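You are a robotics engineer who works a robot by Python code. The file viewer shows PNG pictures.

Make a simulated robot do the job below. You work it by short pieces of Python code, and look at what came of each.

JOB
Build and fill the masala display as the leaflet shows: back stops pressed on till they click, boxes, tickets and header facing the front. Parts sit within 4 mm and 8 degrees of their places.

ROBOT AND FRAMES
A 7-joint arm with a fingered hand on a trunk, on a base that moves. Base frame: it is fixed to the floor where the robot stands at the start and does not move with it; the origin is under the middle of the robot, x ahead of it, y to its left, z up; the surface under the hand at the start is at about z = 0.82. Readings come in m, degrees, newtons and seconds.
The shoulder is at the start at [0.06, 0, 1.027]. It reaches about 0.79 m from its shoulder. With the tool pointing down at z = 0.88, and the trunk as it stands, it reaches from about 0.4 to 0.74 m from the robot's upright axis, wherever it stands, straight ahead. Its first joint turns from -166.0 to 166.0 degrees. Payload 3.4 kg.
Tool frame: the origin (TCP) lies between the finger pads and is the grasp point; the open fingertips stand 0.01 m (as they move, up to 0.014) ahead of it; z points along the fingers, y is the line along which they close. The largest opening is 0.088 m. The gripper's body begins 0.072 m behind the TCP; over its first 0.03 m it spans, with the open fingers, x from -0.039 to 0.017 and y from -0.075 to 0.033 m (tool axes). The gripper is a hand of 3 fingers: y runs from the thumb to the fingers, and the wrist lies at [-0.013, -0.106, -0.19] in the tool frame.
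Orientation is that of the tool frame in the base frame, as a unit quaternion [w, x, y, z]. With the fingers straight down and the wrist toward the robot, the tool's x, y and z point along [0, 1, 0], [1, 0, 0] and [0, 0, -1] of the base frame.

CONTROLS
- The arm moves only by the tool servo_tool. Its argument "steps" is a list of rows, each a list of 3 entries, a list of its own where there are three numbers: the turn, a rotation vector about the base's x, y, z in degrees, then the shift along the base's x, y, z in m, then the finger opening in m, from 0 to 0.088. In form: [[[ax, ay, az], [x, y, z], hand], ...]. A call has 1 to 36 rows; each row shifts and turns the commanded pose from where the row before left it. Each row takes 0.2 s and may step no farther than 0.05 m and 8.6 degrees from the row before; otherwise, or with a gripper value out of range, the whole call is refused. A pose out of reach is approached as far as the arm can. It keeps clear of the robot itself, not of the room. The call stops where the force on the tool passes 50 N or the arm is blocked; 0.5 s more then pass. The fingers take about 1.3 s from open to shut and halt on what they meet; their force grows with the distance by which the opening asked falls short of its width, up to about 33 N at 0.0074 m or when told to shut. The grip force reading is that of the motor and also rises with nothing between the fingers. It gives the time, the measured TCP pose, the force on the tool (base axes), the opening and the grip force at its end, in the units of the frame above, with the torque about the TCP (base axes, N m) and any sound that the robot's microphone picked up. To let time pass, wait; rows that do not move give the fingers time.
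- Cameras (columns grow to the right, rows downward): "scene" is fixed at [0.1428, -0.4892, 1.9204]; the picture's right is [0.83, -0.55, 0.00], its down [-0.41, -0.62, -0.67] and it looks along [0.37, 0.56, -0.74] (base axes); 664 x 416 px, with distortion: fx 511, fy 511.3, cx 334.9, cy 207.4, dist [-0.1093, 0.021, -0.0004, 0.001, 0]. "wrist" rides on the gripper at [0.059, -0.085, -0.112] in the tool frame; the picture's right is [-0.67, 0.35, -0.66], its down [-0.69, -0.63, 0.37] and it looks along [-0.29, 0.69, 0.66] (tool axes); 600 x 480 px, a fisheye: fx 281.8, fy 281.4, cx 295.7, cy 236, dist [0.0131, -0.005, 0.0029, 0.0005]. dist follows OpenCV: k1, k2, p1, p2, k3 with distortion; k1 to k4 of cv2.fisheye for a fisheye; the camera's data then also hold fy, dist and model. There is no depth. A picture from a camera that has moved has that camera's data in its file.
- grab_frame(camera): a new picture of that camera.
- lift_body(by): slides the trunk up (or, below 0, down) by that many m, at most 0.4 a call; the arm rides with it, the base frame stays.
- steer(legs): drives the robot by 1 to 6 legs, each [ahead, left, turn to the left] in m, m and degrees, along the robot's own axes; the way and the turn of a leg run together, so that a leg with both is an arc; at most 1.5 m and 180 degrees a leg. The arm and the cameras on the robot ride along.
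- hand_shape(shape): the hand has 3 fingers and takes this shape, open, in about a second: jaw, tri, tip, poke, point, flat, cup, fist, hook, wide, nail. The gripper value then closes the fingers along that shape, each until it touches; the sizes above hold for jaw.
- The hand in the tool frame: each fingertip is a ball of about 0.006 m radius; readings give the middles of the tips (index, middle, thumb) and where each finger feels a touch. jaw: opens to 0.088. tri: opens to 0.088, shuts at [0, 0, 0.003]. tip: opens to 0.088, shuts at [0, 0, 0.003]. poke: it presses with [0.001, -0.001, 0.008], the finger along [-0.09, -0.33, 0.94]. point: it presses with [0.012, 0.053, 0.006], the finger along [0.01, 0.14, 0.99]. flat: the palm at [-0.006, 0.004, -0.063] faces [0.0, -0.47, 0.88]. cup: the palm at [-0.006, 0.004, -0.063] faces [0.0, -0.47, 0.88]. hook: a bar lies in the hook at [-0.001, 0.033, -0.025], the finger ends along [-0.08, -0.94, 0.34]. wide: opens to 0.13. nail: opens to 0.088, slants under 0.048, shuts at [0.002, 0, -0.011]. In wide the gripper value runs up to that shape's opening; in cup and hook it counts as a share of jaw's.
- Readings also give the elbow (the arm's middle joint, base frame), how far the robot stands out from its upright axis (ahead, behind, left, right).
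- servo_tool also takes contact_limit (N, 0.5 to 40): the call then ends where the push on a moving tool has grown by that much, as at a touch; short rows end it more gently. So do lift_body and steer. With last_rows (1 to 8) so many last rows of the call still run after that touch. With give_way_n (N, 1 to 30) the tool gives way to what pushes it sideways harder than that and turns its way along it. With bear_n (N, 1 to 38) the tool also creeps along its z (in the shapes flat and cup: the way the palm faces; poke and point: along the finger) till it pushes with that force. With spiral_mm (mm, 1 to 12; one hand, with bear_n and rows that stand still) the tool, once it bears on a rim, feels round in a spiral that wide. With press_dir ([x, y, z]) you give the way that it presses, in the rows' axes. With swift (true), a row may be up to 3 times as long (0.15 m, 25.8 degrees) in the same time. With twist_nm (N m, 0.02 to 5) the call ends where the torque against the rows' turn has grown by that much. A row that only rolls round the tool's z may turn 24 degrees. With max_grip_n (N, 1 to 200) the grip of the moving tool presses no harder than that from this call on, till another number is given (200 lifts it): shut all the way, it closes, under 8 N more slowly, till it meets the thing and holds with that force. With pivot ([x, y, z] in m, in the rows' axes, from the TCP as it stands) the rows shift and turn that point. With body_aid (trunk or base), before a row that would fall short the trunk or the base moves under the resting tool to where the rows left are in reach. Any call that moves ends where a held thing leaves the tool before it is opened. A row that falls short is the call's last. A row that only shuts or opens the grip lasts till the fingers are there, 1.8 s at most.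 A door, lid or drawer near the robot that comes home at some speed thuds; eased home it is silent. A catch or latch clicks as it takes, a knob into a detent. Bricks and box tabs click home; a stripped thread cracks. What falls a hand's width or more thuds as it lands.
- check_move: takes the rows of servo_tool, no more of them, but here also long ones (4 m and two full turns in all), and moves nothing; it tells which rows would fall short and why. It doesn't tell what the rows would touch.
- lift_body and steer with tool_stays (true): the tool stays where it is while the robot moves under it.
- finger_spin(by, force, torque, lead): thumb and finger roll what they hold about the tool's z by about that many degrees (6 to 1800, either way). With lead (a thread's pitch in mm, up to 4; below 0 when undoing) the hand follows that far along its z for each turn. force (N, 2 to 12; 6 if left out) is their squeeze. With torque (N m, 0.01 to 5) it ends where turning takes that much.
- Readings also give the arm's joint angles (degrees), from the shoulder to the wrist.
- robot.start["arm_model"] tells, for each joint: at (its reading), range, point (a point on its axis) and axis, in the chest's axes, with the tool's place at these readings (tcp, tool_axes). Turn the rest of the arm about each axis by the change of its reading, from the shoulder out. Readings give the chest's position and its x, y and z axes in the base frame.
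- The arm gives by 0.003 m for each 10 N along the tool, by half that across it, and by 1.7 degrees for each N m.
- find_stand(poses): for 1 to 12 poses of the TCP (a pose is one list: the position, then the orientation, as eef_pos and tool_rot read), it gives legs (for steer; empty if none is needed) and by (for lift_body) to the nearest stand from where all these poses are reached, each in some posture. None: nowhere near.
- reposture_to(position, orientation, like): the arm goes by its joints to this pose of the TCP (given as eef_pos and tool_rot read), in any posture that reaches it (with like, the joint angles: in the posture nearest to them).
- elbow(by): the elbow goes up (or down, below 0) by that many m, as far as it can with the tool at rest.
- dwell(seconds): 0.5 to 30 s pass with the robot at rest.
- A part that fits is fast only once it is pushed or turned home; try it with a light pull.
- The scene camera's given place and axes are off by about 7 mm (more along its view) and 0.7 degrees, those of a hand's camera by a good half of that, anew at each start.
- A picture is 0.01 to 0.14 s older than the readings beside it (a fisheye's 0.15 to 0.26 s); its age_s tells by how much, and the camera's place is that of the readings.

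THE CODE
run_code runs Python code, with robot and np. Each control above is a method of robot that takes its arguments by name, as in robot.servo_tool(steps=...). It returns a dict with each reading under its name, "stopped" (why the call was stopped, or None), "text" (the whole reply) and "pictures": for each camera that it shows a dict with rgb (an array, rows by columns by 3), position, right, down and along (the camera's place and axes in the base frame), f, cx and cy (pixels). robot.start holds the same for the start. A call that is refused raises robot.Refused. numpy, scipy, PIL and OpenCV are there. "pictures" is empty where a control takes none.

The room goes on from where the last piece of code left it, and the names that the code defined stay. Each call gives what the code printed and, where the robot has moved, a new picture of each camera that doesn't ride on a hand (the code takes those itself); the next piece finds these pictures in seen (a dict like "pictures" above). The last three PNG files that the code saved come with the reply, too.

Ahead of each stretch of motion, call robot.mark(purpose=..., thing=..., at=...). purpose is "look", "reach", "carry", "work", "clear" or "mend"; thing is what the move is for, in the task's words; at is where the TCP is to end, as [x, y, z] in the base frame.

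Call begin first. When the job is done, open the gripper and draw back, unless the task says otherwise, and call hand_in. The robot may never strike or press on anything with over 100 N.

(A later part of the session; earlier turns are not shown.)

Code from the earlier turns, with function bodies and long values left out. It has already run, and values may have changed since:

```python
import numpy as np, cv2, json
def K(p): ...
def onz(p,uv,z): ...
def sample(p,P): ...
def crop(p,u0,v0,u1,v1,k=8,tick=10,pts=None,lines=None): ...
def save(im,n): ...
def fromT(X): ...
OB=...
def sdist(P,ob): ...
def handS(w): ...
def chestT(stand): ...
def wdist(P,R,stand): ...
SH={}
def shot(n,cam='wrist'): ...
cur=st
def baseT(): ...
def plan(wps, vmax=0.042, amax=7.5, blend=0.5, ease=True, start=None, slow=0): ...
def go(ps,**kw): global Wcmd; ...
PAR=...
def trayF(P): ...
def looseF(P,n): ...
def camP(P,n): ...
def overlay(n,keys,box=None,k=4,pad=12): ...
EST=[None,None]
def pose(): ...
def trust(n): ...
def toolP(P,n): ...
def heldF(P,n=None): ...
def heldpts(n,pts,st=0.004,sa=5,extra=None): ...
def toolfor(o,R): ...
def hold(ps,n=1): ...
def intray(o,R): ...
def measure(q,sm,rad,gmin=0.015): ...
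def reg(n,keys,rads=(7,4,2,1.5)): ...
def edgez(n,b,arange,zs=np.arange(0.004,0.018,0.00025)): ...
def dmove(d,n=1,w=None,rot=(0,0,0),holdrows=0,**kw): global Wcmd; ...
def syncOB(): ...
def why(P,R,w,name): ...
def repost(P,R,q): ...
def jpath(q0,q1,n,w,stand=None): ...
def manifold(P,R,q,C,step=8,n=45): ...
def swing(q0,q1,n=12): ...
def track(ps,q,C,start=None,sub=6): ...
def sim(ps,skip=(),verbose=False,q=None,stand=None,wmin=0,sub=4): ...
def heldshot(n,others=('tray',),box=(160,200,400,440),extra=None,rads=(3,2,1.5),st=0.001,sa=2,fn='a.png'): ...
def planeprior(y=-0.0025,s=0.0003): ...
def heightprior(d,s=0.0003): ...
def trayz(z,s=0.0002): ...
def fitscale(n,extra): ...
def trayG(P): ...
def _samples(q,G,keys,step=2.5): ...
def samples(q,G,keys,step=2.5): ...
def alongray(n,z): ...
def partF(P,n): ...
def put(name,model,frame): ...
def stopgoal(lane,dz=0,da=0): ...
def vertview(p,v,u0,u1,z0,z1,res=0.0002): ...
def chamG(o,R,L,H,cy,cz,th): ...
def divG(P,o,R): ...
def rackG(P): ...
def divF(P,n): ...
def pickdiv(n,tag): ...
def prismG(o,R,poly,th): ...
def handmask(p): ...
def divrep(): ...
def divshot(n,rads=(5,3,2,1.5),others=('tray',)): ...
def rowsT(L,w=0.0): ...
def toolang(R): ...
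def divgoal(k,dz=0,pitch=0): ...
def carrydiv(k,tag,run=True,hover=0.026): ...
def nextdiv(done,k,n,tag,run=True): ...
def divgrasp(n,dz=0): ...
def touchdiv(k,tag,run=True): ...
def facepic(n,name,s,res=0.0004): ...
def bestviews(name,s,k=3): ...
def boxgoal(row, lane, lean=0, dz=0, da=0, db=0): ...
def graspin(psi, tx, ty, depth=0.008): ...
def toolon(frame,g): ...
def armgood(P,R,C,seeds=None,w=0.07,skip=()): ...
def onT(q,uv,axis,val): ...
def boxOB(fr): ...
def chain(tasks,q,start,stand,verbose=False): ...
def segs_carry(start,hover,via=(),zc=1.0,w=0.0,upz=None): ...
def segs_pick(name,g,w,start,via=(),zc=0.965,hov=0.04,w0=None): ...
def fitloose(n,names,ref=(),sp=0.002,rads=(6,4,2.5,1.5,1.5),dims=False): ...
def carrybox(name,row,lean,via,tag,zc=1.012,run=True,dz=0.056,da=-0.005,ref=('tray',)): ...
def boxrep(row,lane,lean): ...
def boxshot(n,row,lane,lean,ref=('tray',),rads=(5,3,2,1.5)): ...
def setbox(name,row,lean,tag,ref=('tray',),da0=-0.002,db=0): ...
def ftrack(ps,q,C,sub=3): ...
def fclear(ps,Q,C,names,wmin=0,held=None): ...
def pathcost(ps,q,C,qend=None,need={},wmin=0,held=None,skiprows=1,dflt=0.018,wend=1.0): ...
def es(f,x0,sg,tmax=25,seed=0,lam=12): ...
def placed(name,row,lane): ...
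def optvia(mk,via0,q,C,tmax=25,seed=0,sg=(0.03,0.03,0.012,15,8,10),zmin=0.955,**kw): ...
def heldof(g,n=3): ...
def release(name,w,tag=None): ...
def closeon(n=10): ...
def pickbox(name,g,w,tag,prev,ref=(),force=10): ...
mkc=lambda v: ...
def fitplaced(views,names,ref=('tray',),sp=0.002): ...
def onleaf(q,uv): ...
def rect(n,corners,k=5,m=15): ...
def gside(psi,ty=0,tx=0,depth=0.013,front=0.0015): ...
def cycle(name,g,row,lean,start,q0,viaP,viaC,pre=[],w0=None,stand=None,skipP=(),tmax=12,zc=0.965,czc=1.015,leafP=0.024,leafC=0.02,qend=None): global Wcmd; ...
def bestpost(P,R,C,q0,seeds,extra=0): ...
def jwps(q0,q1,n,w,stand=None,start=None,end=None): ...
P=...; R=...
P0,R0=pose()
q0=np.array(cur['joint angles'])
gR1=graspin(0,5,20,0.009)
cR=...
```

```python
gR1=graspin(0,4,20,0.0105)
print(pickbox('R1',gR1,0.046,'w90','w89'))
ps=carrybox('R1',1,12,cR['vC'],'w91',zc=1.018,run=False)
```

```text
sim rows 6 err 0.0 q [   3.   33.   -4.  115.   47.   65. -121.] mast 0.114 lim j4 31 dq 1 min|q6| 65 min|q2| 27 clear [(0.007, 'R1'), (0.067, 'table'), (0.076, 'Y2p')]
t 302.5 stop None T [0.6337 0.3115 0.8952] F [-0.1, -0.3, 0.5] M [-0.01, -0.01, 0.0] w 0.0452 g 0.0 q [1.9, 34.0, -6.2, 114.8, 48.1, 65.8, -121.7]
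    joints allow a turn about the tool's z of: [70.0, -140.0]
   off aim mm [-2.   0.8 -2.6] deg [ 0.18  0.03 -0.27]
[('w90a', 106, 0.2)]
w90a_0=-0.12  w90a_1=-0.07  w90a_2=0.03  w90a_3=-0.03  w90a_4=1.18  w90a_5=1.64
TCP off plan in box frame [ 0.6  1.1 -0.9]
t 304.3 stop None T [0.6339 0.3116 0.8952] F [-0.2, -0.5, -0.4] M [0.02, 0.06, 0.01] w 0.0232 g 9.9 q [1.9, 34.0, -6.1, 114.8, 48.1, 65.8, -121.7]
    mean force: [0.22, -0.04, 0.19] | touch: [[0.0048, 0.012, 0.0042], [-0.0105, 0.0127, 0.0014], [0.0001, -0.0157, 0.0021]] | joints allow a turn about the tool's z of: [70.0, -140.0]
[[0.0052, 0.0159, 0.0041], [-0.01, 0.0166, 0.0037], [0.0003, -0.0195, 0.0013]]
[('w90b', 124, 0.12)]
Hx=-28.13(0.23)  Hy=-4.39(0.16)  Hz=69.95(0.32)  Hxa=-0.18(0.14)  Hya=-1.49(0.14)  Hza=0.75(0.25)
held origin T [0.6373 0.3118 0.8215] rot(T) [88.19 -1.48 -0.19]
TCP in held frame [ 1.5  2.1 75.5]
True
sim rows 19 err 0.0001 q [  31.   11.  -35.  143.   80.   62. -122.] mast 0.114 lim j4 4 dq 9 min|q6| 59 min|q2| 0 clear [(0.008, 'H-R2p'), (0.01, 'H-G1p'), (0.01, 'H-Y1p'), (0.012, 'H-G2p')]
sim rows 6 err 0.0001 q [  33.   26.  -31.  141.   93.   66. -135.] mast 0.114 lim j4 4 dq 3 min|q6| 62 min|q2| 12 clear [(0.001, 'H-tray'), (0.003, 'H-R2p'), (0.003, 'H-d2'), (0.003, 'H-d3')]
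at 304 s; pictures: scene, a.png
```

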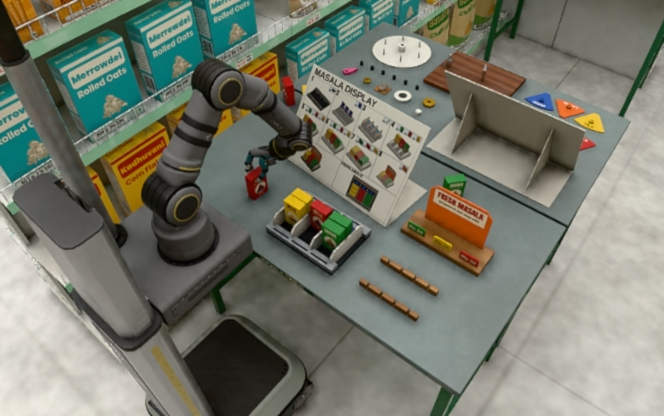

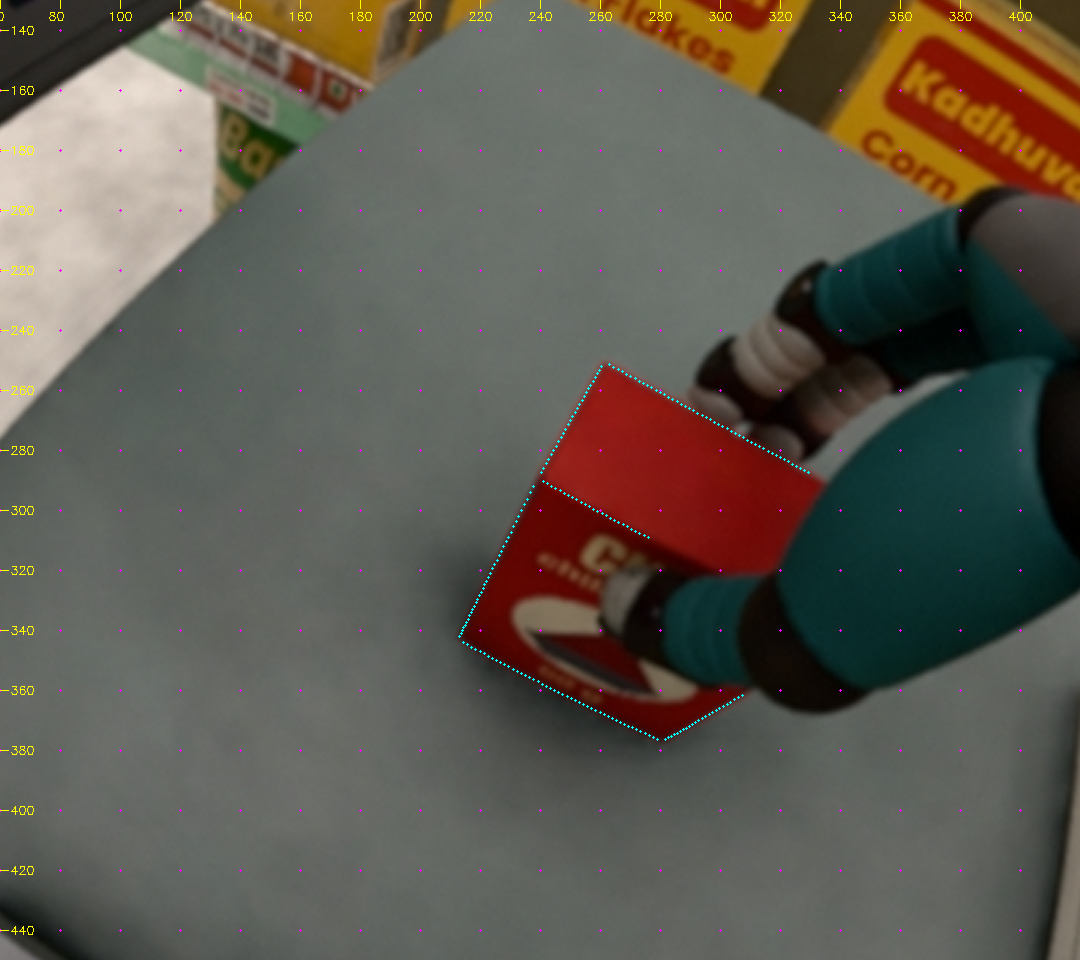

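```python
e=carrybox('R1',1,12,[(0.635,0.202,1.02,45,10,25)],'w91',zc=1.024,ref=('tray','Y2p'))
fitplaced(['w91'],['Y1p'])
```

```text
sim rows 19 err 0.0001 q [  30.   11.  -36.  143.   81.   62. -122.] mast 0.114 lim j4 4 dq 9 min|q6| 59 min|q2| 1 clear [(0.008, 'H-R2p'), (0.01, 'H-G1p'), (0.01, 'H-Y1p'), (0.012, 'H-G2p')]
sim rows 6 err 0.0001 q [  33.   26.  -31.  141.   93.   66. -135.] mast 0.114 lim j4 4 dq 3 min|q6| 62 min|q2| 13 clear [(0.001, 'H-tray'), (0.003, 'H-R2p'), (0.003, 'H-d2'), (0.003, 'H-d3')]
t 309.0 stop None T [0.5958 0.0781 0.961 ] F [-0.5, -0.3, -0.3] M [0.02, -0.02, 0.03] w 0.0211 g 10.1 q [32.4, 12.0, -33.2, 141.9, 80.9, 62.0, -122.8]
    mean force: [-0.17, -0.27, -0.75] | touch: [[0.006, 0.0117, 0.0031], [-0.009, 0.0114, 0.0037], [0.0002, -0.0161, 0.0028]] | joints allow a turn about the tool's z of: [10.0, -190.0]
   off aim mm [-0.8 -0.2 -3.4] deg [-0.44 -0.18  0.47]
[('w91', 486, 0.13)]
w91_0=-0.03  w91_1=0.04  w91_2=0.07  w91_3=-0.07  w91_4=1.08  w91_5=-0.92
[('w91', 129, 0.17)]
Hx=-26.84(0.24)  Hy=-6.32(0.16)  Hz=69.57(0.33)  Hxa=0.28(0.15)  Hya=-0.43(0.14)  Hza=1.29(0.26)
held origin T [0.6083 0.0761 0.8881] rot(T) [  1.14 -11.11  -0.1 ]
off goal mm [-7.5 -0.1 53.8] top [-6.2 -0.3 54.1] ypr [  1.12 -11.11  -0.1 ]
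[('w91', 535, 0.12)]
Y1px=-13.10(0.08)  Y1py=66.33(0.13)  Y1pZa=1.04(0.28)
at 309 s; pictures: scene, a.png
```

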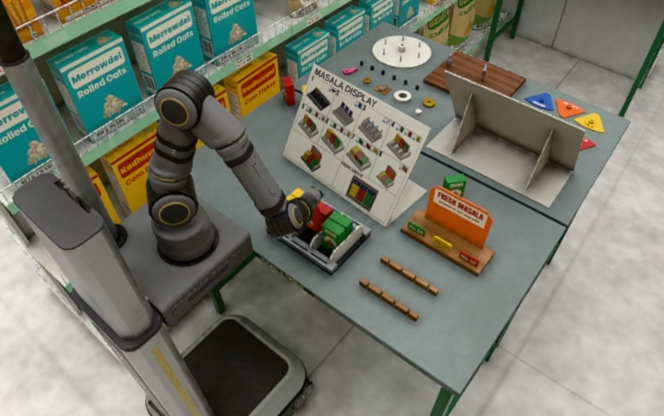

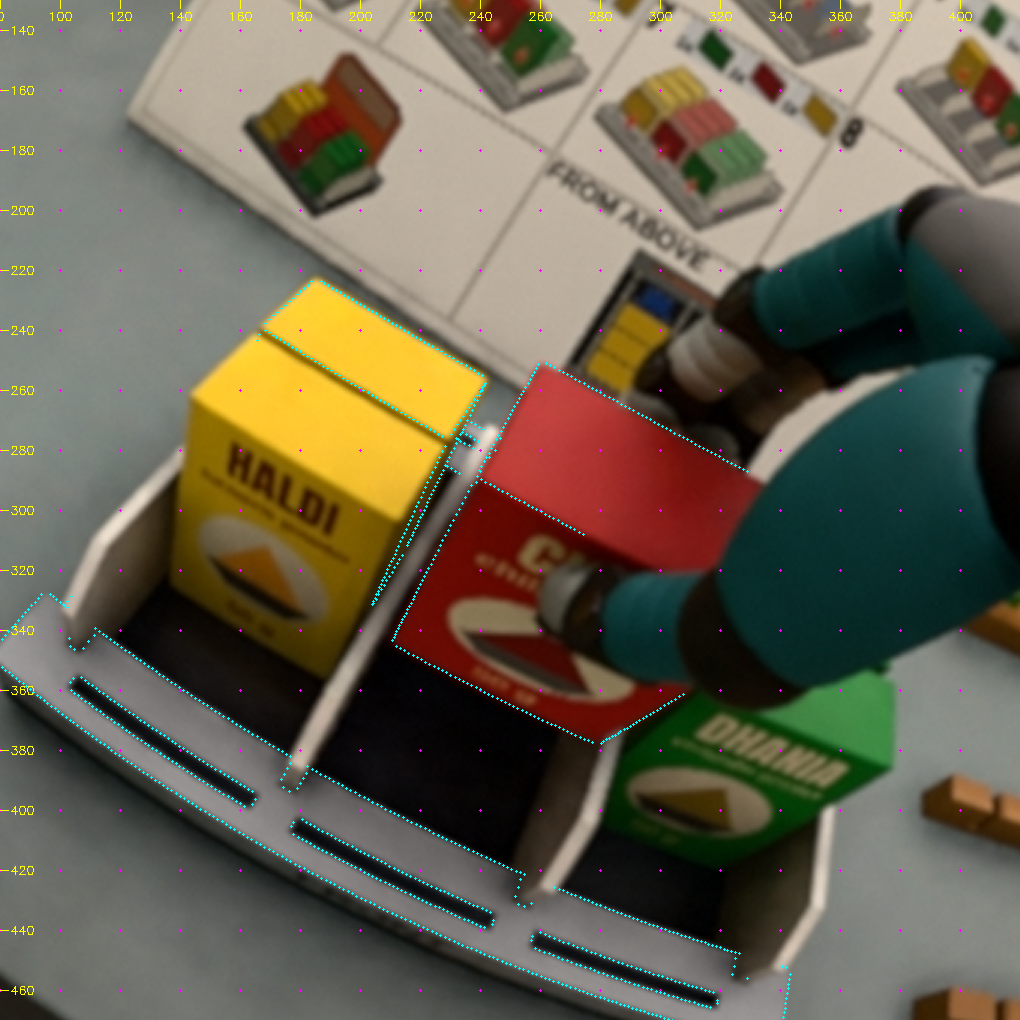

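```python
fitplaced(['w91'],['G1p'])
for lean in (12,13):
    P,R=toolfor(*boxgoal(1,0,lean,da=0.0008)); print(lean,why(P,R,0.022,'R2p'),why(P,R,0.031,'R2p'))
e=setbox('R1',1,12.5,'w92',ref=('tray','Y1p'),db=0.0003)
```

```text
[('w91', 487, 0.13)]
G1px=-14.26(0.15)  G1py=-65.76(0.19)  G1pZa=1.14(0.41)
12 ('R2p', np.float64(0.003), array([-0.009,  0.022, -0.008,  0.007])) ('R2p', np.float64(0.0), array([-0.009,  0.026, -0.008,  0.007]))
13 ('R2p', np.float64(0.005), array([-0.009,  0.022, -0.008,  0.007])) ('R2p', np.float64(0.002), array([-0.009,  0.026, -0.008,  0.007]))
sim rows 11 err 0.0001 q [  35.   26.  -29.  142.   94.   66. -137.] mast 0.114 lim j4 4 dq 3 min|q6| 62 min|q2| 12 clear [(0.003, 'H-R2p'), (0.003, 'H-d2'), (0.003, 'H-d3'), (0.004, 'H-tray')]
t 312.4 stop stopped in row 15: the force on the tool changed by as much as was asked; the commanded pose now lies on the row's line, as far along as the tool got T [0.5998 0.0782 0.9098] F [-0.7, -0.7, -0.6] M [0.01, 0.02, 0.02] w 0.0224 g 10.1 q [35.3, 26.7, -28.8, 140.8, 94.1, 66.4, -136.6]
    touch: [[0.0045, 0.0122, 0.004], [-0.0104, 0.0118, 0.0025], [0.0002, -0.0154, 0.0005]] | joints allow a turn about the tool's z of: [10.0, -190.0] | stopped in row 15: the force on the tool changed by as much as was asked; the commanded pose now lies on the row's line, as far along as the tool got
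   off aim mm [-1.8  0.1  4. ] deg [ 0.15  0.04 -0.  ]
[('w92', 677, 0.12)]
w92_0=-0.06  w92_1=-0.01  w92_2=0.05  w92_3=-0.13  w92_4=0.68  w92_5=-0.40
[('w92', 107, 0.24)]
Hx=-23.12(0.28)  Hy=-6.13(0.28)  Hz=71.32(0.44)  Hxa=3.56(0.25)  Hya=-0.64(0.18)  Hza=1.45(0.33)
held origin T [0.6155 0.0816 0.8355] rot(T) [  0.09 -12.62   3.24]
off goal mm [-0.2  5.4  1.2] top [-0.4  0.6  1. ] ypr [  0.08 -12.62   3.24]
at 312 s; pictures: scene, a.png
```

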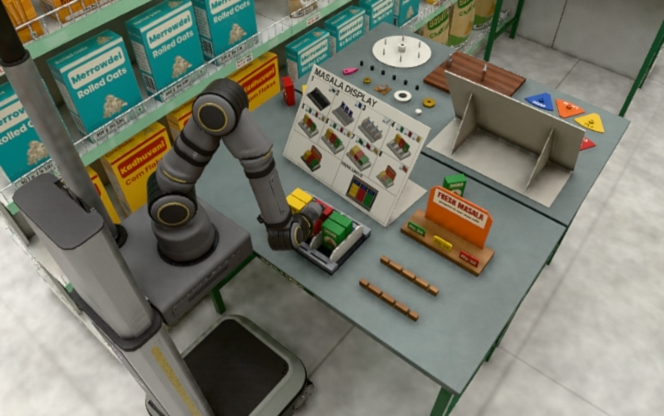

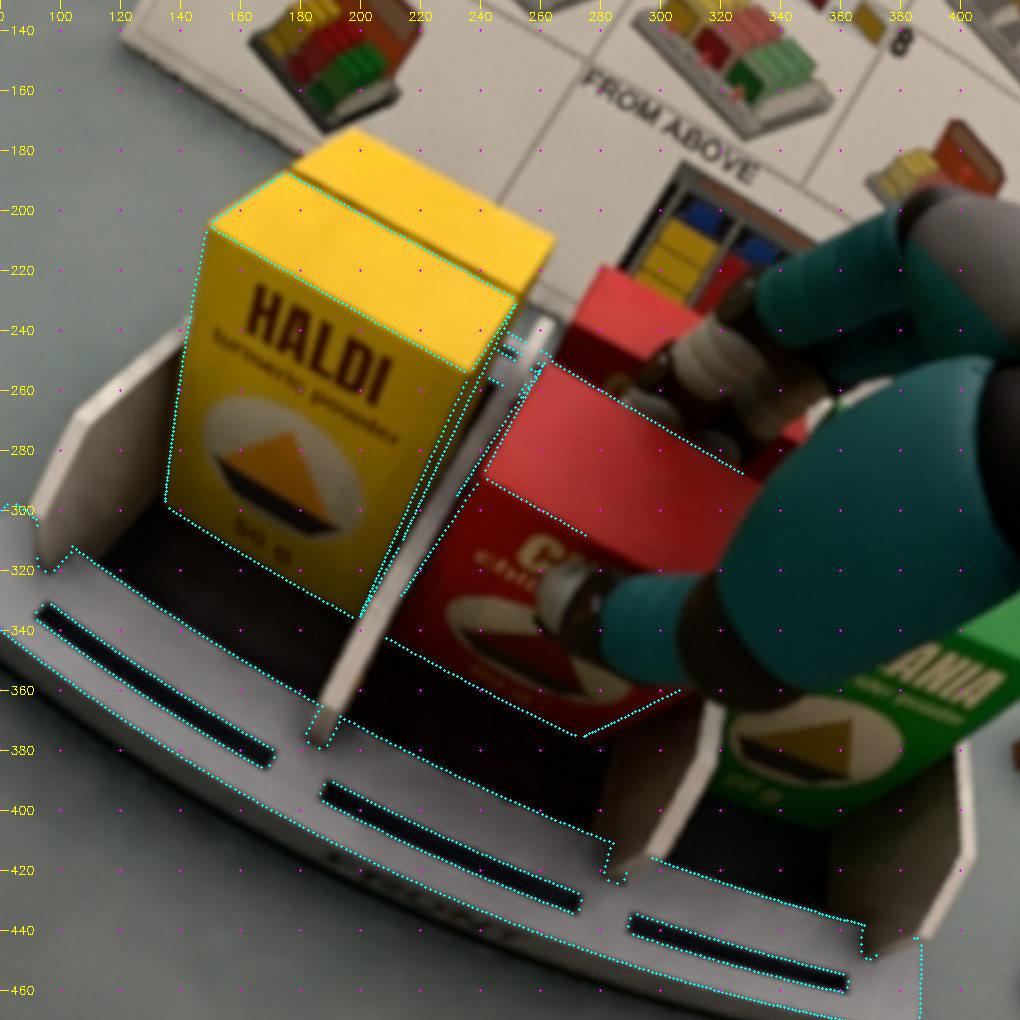

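```python
def bright(im,g=0.55): return (255*(im/255.)**g).astype(np.uint8)
a=bright(crop(SH['w91'],190,235,340,395,5,10)); b=bright(crop(SH['w92'],190,235,340,395,5,10)); save(np.concatenate([a,b],1),'a.png')
```

```text
at 312 s; pictures: a.png
```

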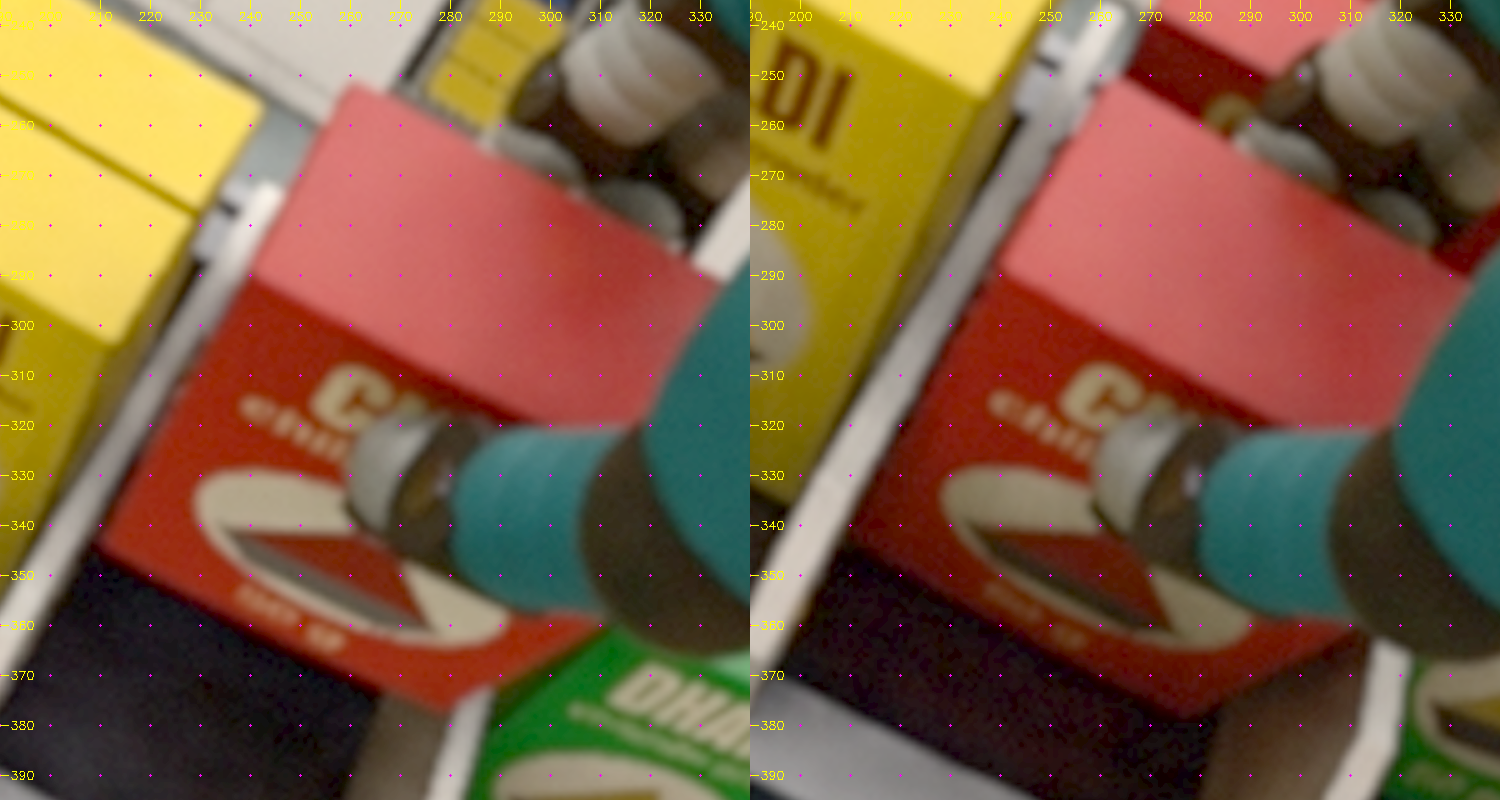

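```python
PAR.update(Hx=-0.02684,Hy=-0.00632,Hz=0.06957,Hxa=np.radians(0.28),Hya=np.radians(-0.43),Hza=np.radians(1.29))
t2,w2,h=PAR['bt']/2,PAR['bw']/2,PAR['bh']
heldpts('w92',[((t2,w2,h),(261.5,249)),((-t2,w2,h),(239.8,289)),((-t2,-w2,0),(278.8,379)),((-t2,w2,0),(209.5,343.5))],st=0.0015,sa=1.5)
boxrep(1,0,12.5); print(why(*pose(),0.022,'R2p'),why(*pose(),0.031,'R2p'))
o,R=heldF(PAR); to,tR=trayF(PAR); print('front bottom edge',np.round((o-R[:,0]*t2-to)@tR*1000,1))
```

```text
Hx=-26.07  Hy=-6.84  Hz=68.43  Hxa=0.88  Hya=-0.58  Hza=0.96
[ 0.2  0.4 -0.2 -0.3 -0.2 -0.5  0.2  0.4]
off goal mm [-1.6  1.7  2.6] top [-1.6  0.8  2.6] ypr [ -0.41 -12.52   0.66]
('R2p', np.float64(0.006), array([-0.009,  0.022, -0.008,  0.007])) ('R2p', np.float64(0.002), array([-0.009,  0.024, -0.003,  0.007]))
front bottom edge [-29.3   1.8  13.1]
at 312 s; pictures: none, as the robot has not moved
```

```python
for du,dv in ((0.04,0.025),(0.055,0.025),(0.07,0.025)):
    stn=(0.285+du,0.236+dv,0,1.1119); print('stand',stn)
    for name,psi,lane,lean,txs,tys in (('Y3',90,1,0,(-8,0,8),range(-45,1,5)),('Y3',0,1,12,(0,),range(25,51,5)),('R3',0,0,12,(4,),range(20,51,5))):
        for tx in txs:
            s=''
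            for ty in tys:
                g=graspin(psi,tx,ty,0.012); P,R=toolon(looseF(PAR,name),g); dp=wdist(P,R,stn); lf=min(why(P,R,0.07,'leaf')[1],why(P+[0,0,0.04],R,0.07,'leaf')[1])
                P,R=toolon(boxgoal(2,lane,lean,dz=0.056),g); dq=wdist(P,R,stn)
                if dp<0.556 and dq>0.243 and lf>0.008: s+=' [ty %d pick %.3f leaf %.3f place %.3f]'%(ty,dp,lf,dq)
            print(' ',name,psi,'tx',tx,s)
```

```text
stand (0.32499999999999996, 0.261, 0, 1.1119)
  Y3 90 tx -8 
  Y3 90 tx 0  [ty -35 pick 0.532 leaf 0.061 place 0.246] [ty -30 pick 0.537 leaf 0.051 place 0.253] [ty -25 pick 0.543 leaf 0.041 place 0.261] [ty -20 pick 0.549 leaf 0.030 place 0.270]
  Y3 90 tx 8  [ty -45 pick 0.507 leaf 0.055 place 0.264] [ty -40 pick 0.510 leaf 0.048 place 0.268] [ty -35 pick 0.514 leaf 0.040 place 0.273] [ty -30 pick 0.518 leaf 0.031 place 0.279] [ty -25 pick 0.524 leaf 0.021 place 0.285] [ty -20 pick 0.530 leaf 0.010 place 0.293]
  Y3 0 tx 0  [ty 35 pick 0.519 leaf 0.043 place 0.244] [ty 40 pick 0.509 leaf 0.036 place 0.259] [ty 45 pick 0.500 leaf 0.030 place 0.272] [ty 50 pick 0.493 leaf 0.024 place 0.285]
  R3 0 tx 4  [ty 30 pick 0.548 leaf 0.115 place 0.289] [ty 35 pick 0.538 leaf 0.105 place 0.303] [ty 40 pick 0.530 leaf 0.097 place 0.317] [ty 45 pick 0.522 leaf 0.088 place 0.330] [ty 50 pick 0.516 leaf 0.080 place 0.343]
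stand (0.33999999999999997, 0.261, 0, 1.1119)
  Y3 90 tx -8 
  Y3 90 tx 0  [ty -30 pick 0.523 leaf 0.051 place 0.246] [ty -25 pick 0.528 leaf 0.041 place 0.253] [ty -20 pick 0.535 leaf 0.030 place 0.262] [ty -15 pick 0.542 leaf 0.017 place 0.271]
  Y3 90 tx 8  [ty -45 pick 0.493 leaf 0.055 place 0.260] [ty -40 pick 0.496 leaf 0.048 place 0.263] [ty -35 pick 0.500 leaf 0.040 place 0.267] [ty -30 pick 0.504 leaf 0.031 place 0.272] [ty -25 pick 0.510 leaf 0.021 place 0.278] [ty -20 pick 0.516 leaf 0.010 place 0.285]
  Y3 0 tx 0  [ty 40 pick 0.495 leaf 0.036 place 0.256] [ty 45 pick 0.486 leaf 0.030 place 0.269] [ty 50 pick 0.480 leaf 0.024 place 0.283]
  R3 0 tx 4  [ty 25 pick 0.546 leaf 0.124 place 0.273] [ty 30 pick 0.535 leaf 0.115 place 0.288] [ty 35 pick 0.525 leaf 0.105 place 0.302] [ty 40 pick 0.516 leaf 0.097 place 0.315] [ty 45 pick 0.509 leaf 0.088 place 0.328] [ty 50 pick 0.503 leaf 0.080 place 0.341]
stand (0.355, 0.261, 0, 1.1119)
  Y3 90 tx -8 
  Y3 90 tx 0  [ty -25 pick 0.514 leaf 0.041 place 0.247] [ty -20 pick 0.521 leaf 0.030 place 0.255] [ty -15 pick 0.528 leaf 0.017 place 0.263]
  Y3 90 tx 8  [ty -45 pick 0.480 leaf 0.055 place 0.256] [ty -40 pick 0.482 leaf 0.048 place 0.259] [ty -35 pick 0.486 leaf 0.040 place 0.262] [ty -30 pick 0.490 leaf 0.031 place 0.267] [ty -25 pick 0.495 leaf 0.021 place 0.272] [ty -20 pick 0.502 leaf 0.010 place 0.279]
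  Y3 0 tx 0  [ty 40 pick 0.481 leaf 0.036 place 0.254] [ty 45 pick 0.473 leaf 0.030 place 0.267] [ty 50 pick 0.466 leaf 0.024 place 0.281]
  R3 0 tx 4  [ty 20 pick 0.545 leaf 0.133 place 0.257] [ty 25 pick 0.533 leaf 0.124 place 0.272] [ty 30 pick 0.522 leaf 0.115 place 0.287] [ty 35 pick 0.512 leaf 0.105 place 0.301] [ty 40 pick 0.503 leaf 0.097 place 0.314] [ty 45 pick 0.496 leaf 0.088 place 0.327] [ty 50 pick 0.490 leaf 0.080 place 0.340]
at 312 s; pictures: none, as the robot has not moved
```

```python
q=camP(PAR,'w89'); print(onT(q,(143,98),0,0.457),onT(q,(137,165),0,0.457),onT(q,(45,232),0,0.457))
def exitpath(P0,R0,nb,w=0.031,m=0.0012,tot=0.015):
    out=[]
    for dz in (0.004,0.008,0.011,0.014,0.017,0.021,0.028):
        du=0
        while du<tot:
            P=P0+fromT([du+0.0005,0,dz]); S=handS(w); X=P+S[:,:3]@R0.T
            if (sdist(X,OB[nb])-S[:,3]).min()<m: break
            du+=0.0005
        out.append((du,dz))
    print(np.round(np.array(out)*1000,1).tolist()); return out
ex=exitpath(*pose(),'R2p')
```

```text
[0.457  0.4149 0.9522] [0.457  0.4174 0.8758] [0.457  0.2947 0.885 ]
[[1.5, 4.0], [2.0, 8.0], [3.0, 11.0], [6.0, 14.0], [15.0, 17.0], [15.0, 21.0], [15.0, 28.0]]
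at 312 s; pictures: none, as the robot has not moved
```

```python
robot.mark(purpose='carry',thing='red box',at=list(pose()[0]))
dmove([0,-0.0005,-0.001],n=1,rot=(0,-0.9,0))
def letgo(name,row,lane,ex,tag,top=0.962):
    release(name,0.031); print(cur['fingertips'],cur.get('touch'))
    placed(name,row,lane); P0,R0=pose()
    ps=[(P0+fromT([a,0,b]),R0,0.031) for a,b in ex]
    ps+=plan([(np.r_[ps[-1][0][:2],top],R0,0.04)],start=ps[-1][:2],vmax=0.014,ease=False)
    go(hold(ps)); shot(tag)
letgo('R1',1,0,[(0.001,0.004),(0.0015,0.008),(0.0025,0.0115),(0.005,0.015),(0.009,0.018),(0.013,0.021),(0.014,0.029)],'w93')
reg('w93',['tray','Y1p']); fitplaced(['w93'],['R1p','R2p']); trust('w93')
save(overlay('w93',['R1p','R2p','Y1p','G1p'],(100,180,420,460),4),'a.png')
```

```text
t 313.1 stop None T [0.6022 0.0766 0.9089] F [0.4, 0.4, -0.6] M [-0.01, 0.02, 0.01] w 0.0225 g 9.7 q [35.9, 27.5, -28.6, 140.5, 94.6, 67.4, -137.6]
    touch: [[0.0046, 0.012, 0.0025], [-0.0097, 0.0117, 0.0029], [-0.0002, -0.0166, 0.0032]] | joints allow a turn about the tool's z of: [10.0, -190.0]
t 314.5 stop None T [0.6009 0.0757 0.9085] F [-2.5, -1.0, 0.4] M [0.02, -0.05, 0.01] w 0.0293 g 0.1 q [35.9, 27.4, -28.7, 140.7, 94.5, 67.4, -137.7]
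    mean force: [-1.08, -0.17, 0.01] | touch: [-, [-0.0107, 0.0368, -0.0037], -] | joints allow a turn about the tool's z of: [10.0, -190.0]
[[0.0049, 0.0186, 0.004], [-0.009, 0.019, 0.0028], [0.0009, -0.023, 0.0025]] [None, [-0.0107, 0.0368, -0.0037], None]
t 316.8 stop None T [0.6139 0.0773 0.9609] F [-0.5, 0.6, 0.1] M [0.03, 0.05, 0.01] w 0.0377 g 0.0 q [31.9, 13.7, -30.6, 141.3, 86.7, 61.7, -124.5]
    joints allow a turn about the tool's z of: [10.0, -190.0]
   off aim mm [-1.   1.6 -1.1] deg [-0.13  0.18  0.01]
[('w93', 493, 0.14)]
w93_0=0.01  w93_1=-0.11  w93_2=-0.01  w93_3=0.05  w93_4=0.51  w93_5=-3.43
[('w93', 451, 0.13)]
R1px=-14.60(0.26)  R1py=2.96(0.20)  R1pZa=0.04(0.74)  R2px=22.05(0.17)  R2py=1.85(0.26)  R2pZa=-5.02(0.59)
at 317 s; pictures: scene, a.png
```

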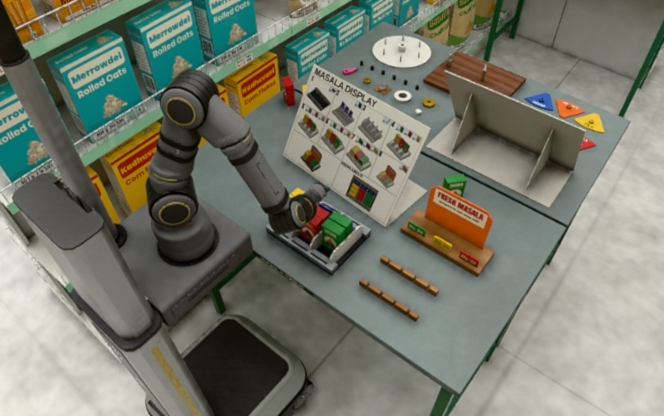

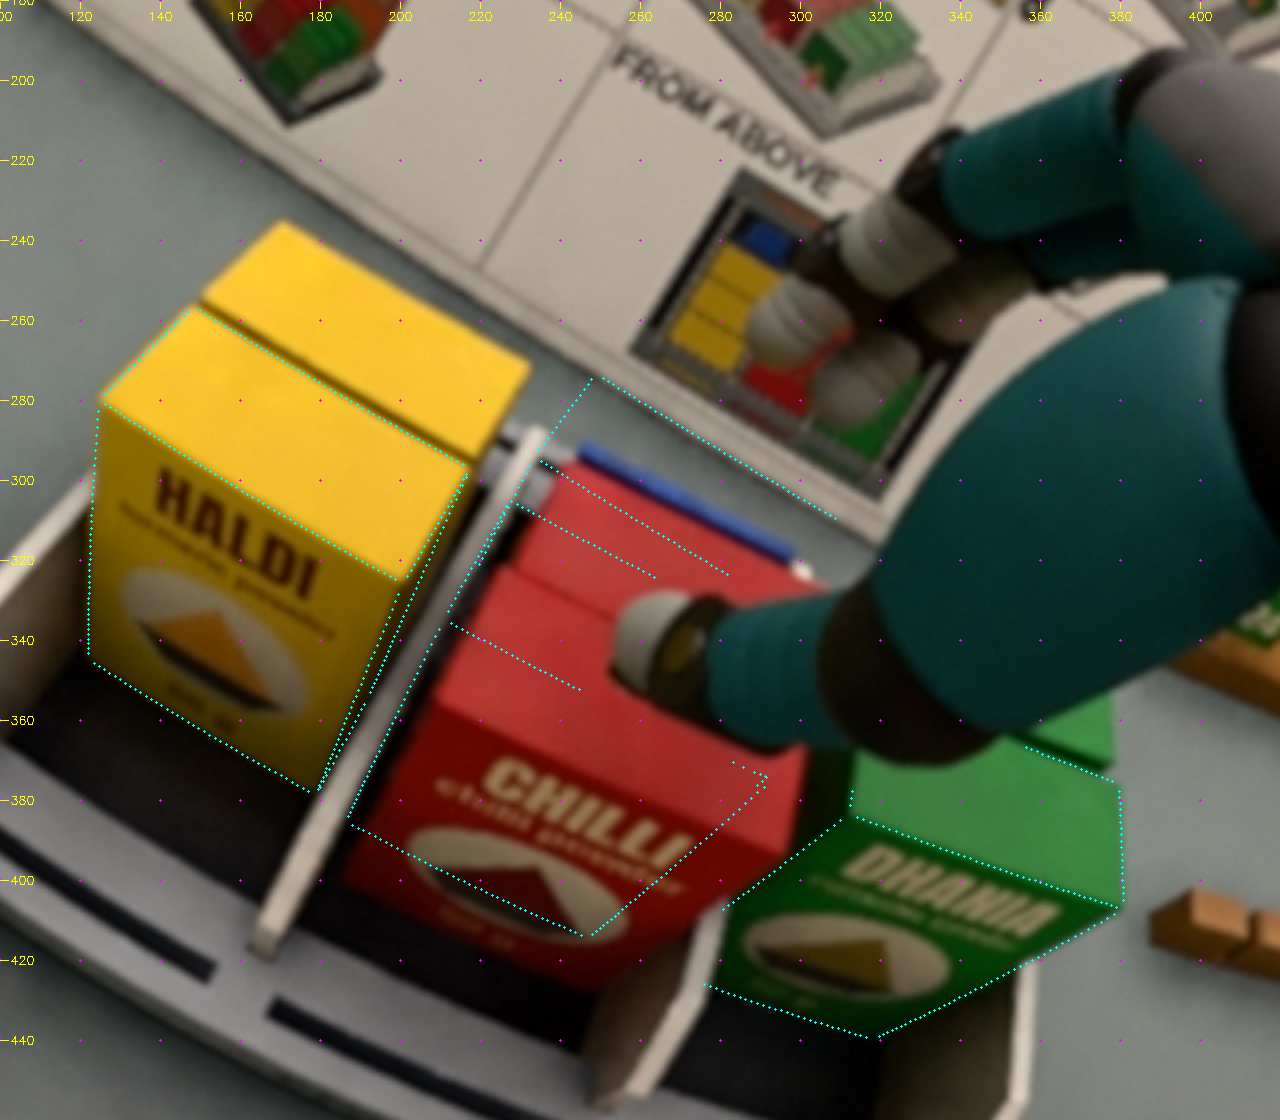

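```python
shot('s93','scene')
reg('w93',['tray','Y1p','Y2p','G1p'])
q=camP(PAR,'w93'); to,tR=trayF(PAR); zt=PAR['tz']+0.0108+PAR['bh']
for uv in ((208.5,353.5),(296,393),(224.5,321),(227,320),(242,294)): print(uv,np.round((onz(q,np.array(uv,float),zt)-to)@tR*1000,1))
for uv in ((246.5,290.5),(298,318)): print('stop top',np.round((onz(q,np.array(uv,float),PAR['tz']+0.0807)-to)@tR*1000,1))
for uv in ((185.5,400.5),(250,428)): print('bottom',np.round((onz(q,np.array(uv,float),PAR['tz']+0.0108)-to)@tR*1000,1))
save(bright(crop(SH['w93'],160,270,340,450,7,10),0.7),'a.png'); save(crop(SH['s93'],265,180,375,275,10,20),'b.png')
```

```text
[('w93', 654, 0.15)]
w93_0=0.01  w93_1=-0.05  w93_2=-0.00  w93_3=0.24  w93_4=0.45  w93_5=-3.69
(208.5, 353.5) [-40.9  26.6  95.2]
(296, 393) [-39.9 -29.2  95.2]
(224.5, 321) [-14.1  27.2  95.2]
(227, 320) [-12.4  26.1  95.2]
(242, 294) [14.7 25.4 95.2]
stop top [35.1 23.4 80.7]
stop top [ 34.5 -23.3  80.7]
bottom [-41.2  25.5  10.8]
bottom [-39.1 -30.7  10.8]
at 317 s; pictures: a.png, b.png
```

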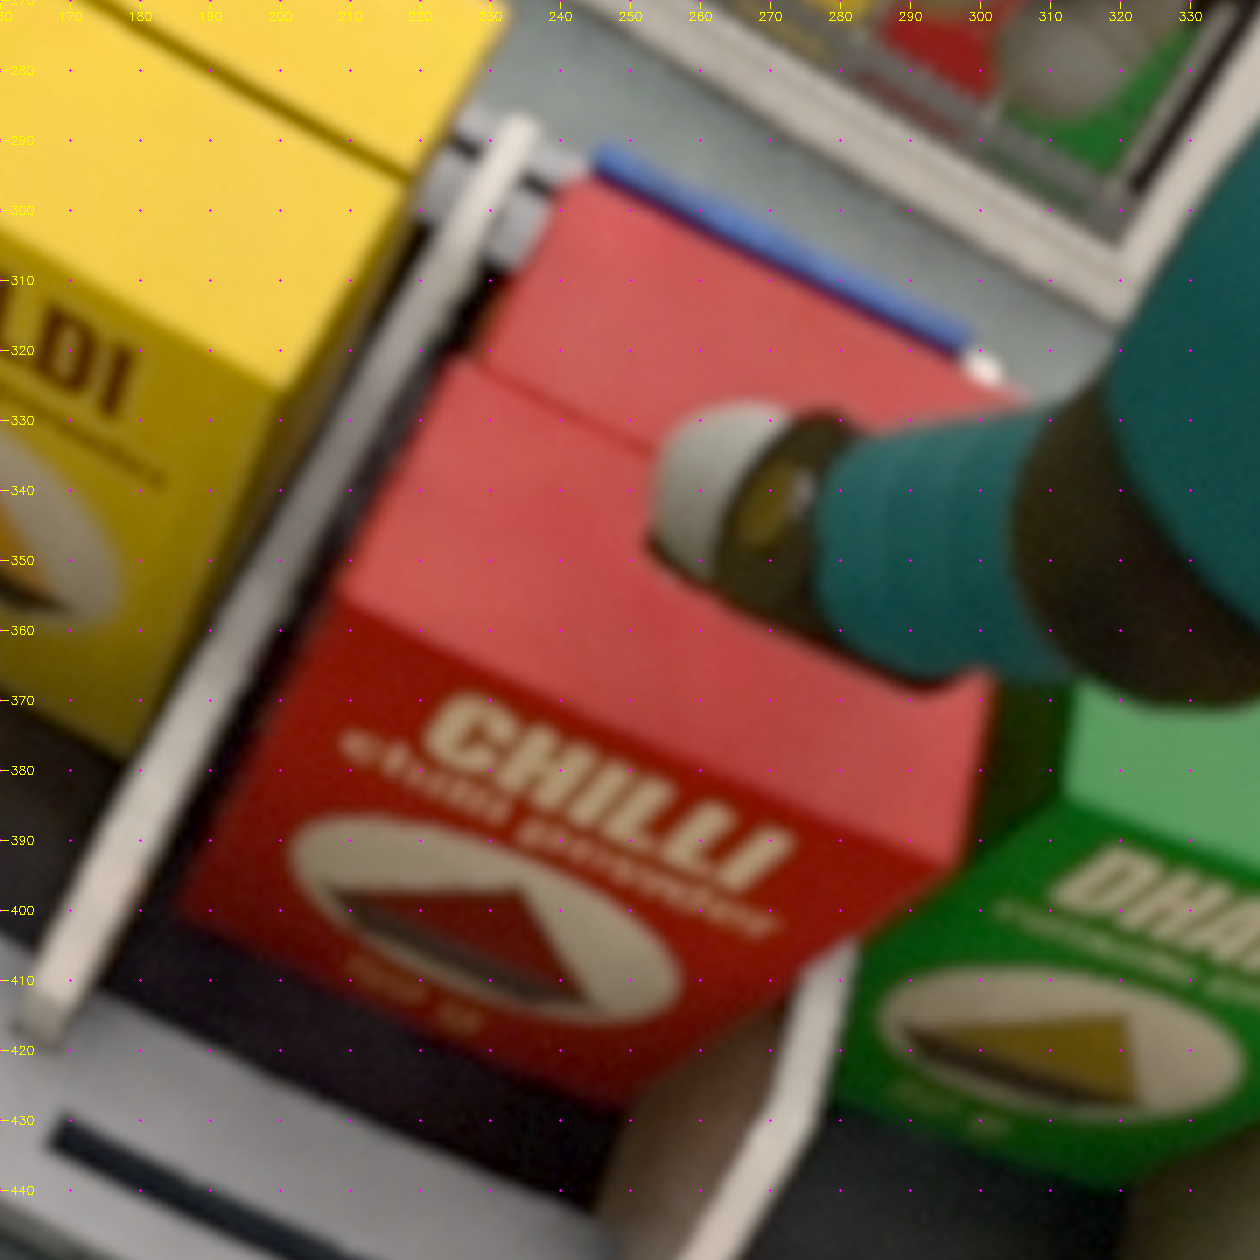

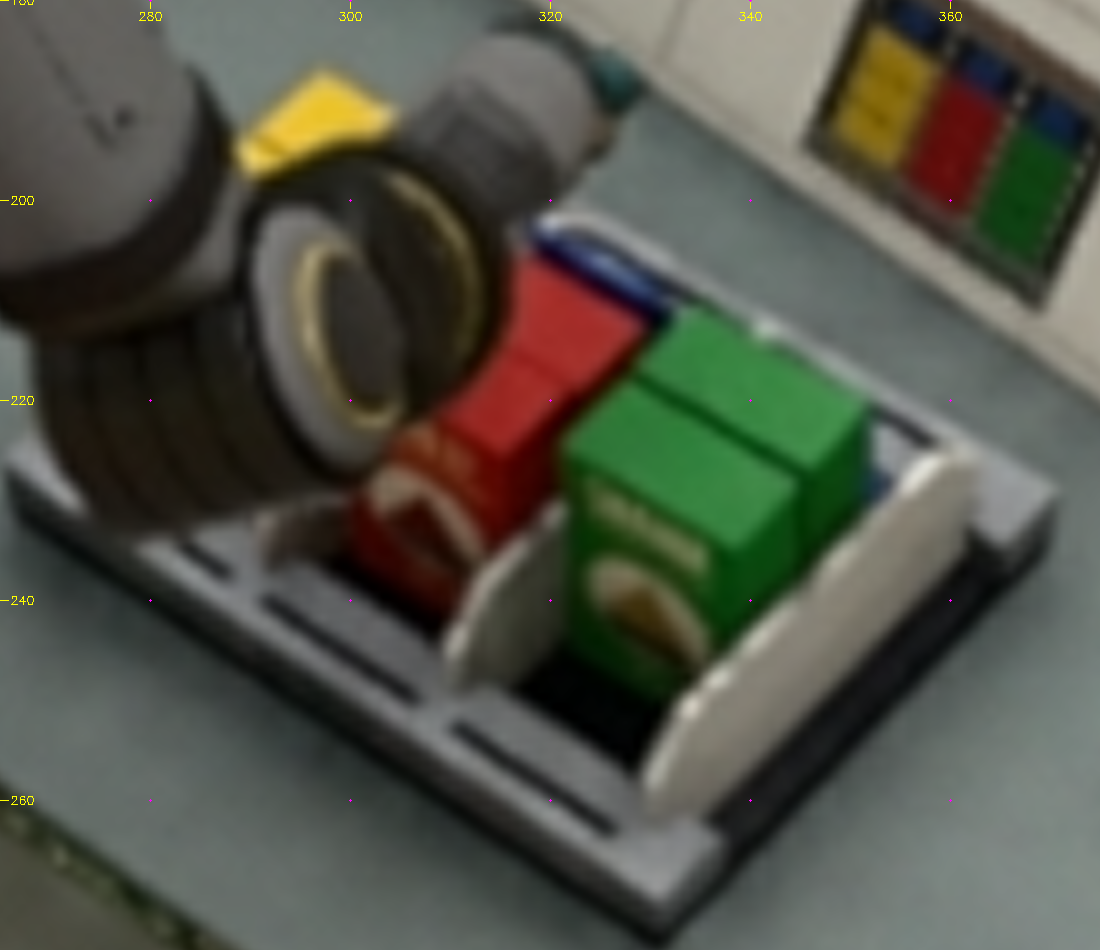

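```python
EST[0]=None
def fingerview(n,x=0.005,res=0.0002):
    q=camP(PAR,n); t,R=toolP(PAR,n)
    ys=np.arange(-0.03,0.075,res); zs=np.arange(-0.08,0.02,res)
    X=np.stack(np.broadcast_arrays(x,ys[None,:],zs[:,None]),-1); im=bright(sample(q,t+X@R.T),0.6).copy()
    for y in range(-30,75,10):
        c=int((y/1000+0.03)/res); cv2.putText(im,str(y),(c-8,12),0,0.4,(255,255,0),1)
        for z in range(-80,20,10):
            r=int((z/1000+0.08)/res); cv2.circle(im,(c,r),1,(255,0,255),-1)
            if y==-30: cv2.putText(im,str(z),(2,r+4),0,0.4,(255,255,0),1)
    f=SH[n]['r']['fingertips'][0]; cv2.circle(im,(int((f[1]+0.03)/res),int((f[2]+0.08)/res)),int(0.006/res),(0,255,255),1)
    cv2.putText(im,'%s w=%.3f'%(n,SH[n]['r']['width']),(200,490),0,0.6,(255,255,255),1)
    return im
row1=[fingerview(n) for n in ('w90b','w45','w89')]; row2=[fingerview(n) for n in ('w82','w80','w60')]
save(np.concatenate([np.concatenate(row1,1),np.concatenate(row2,1)],0),'a.png')
```

```text
at 317 s; pictures: a.png
```

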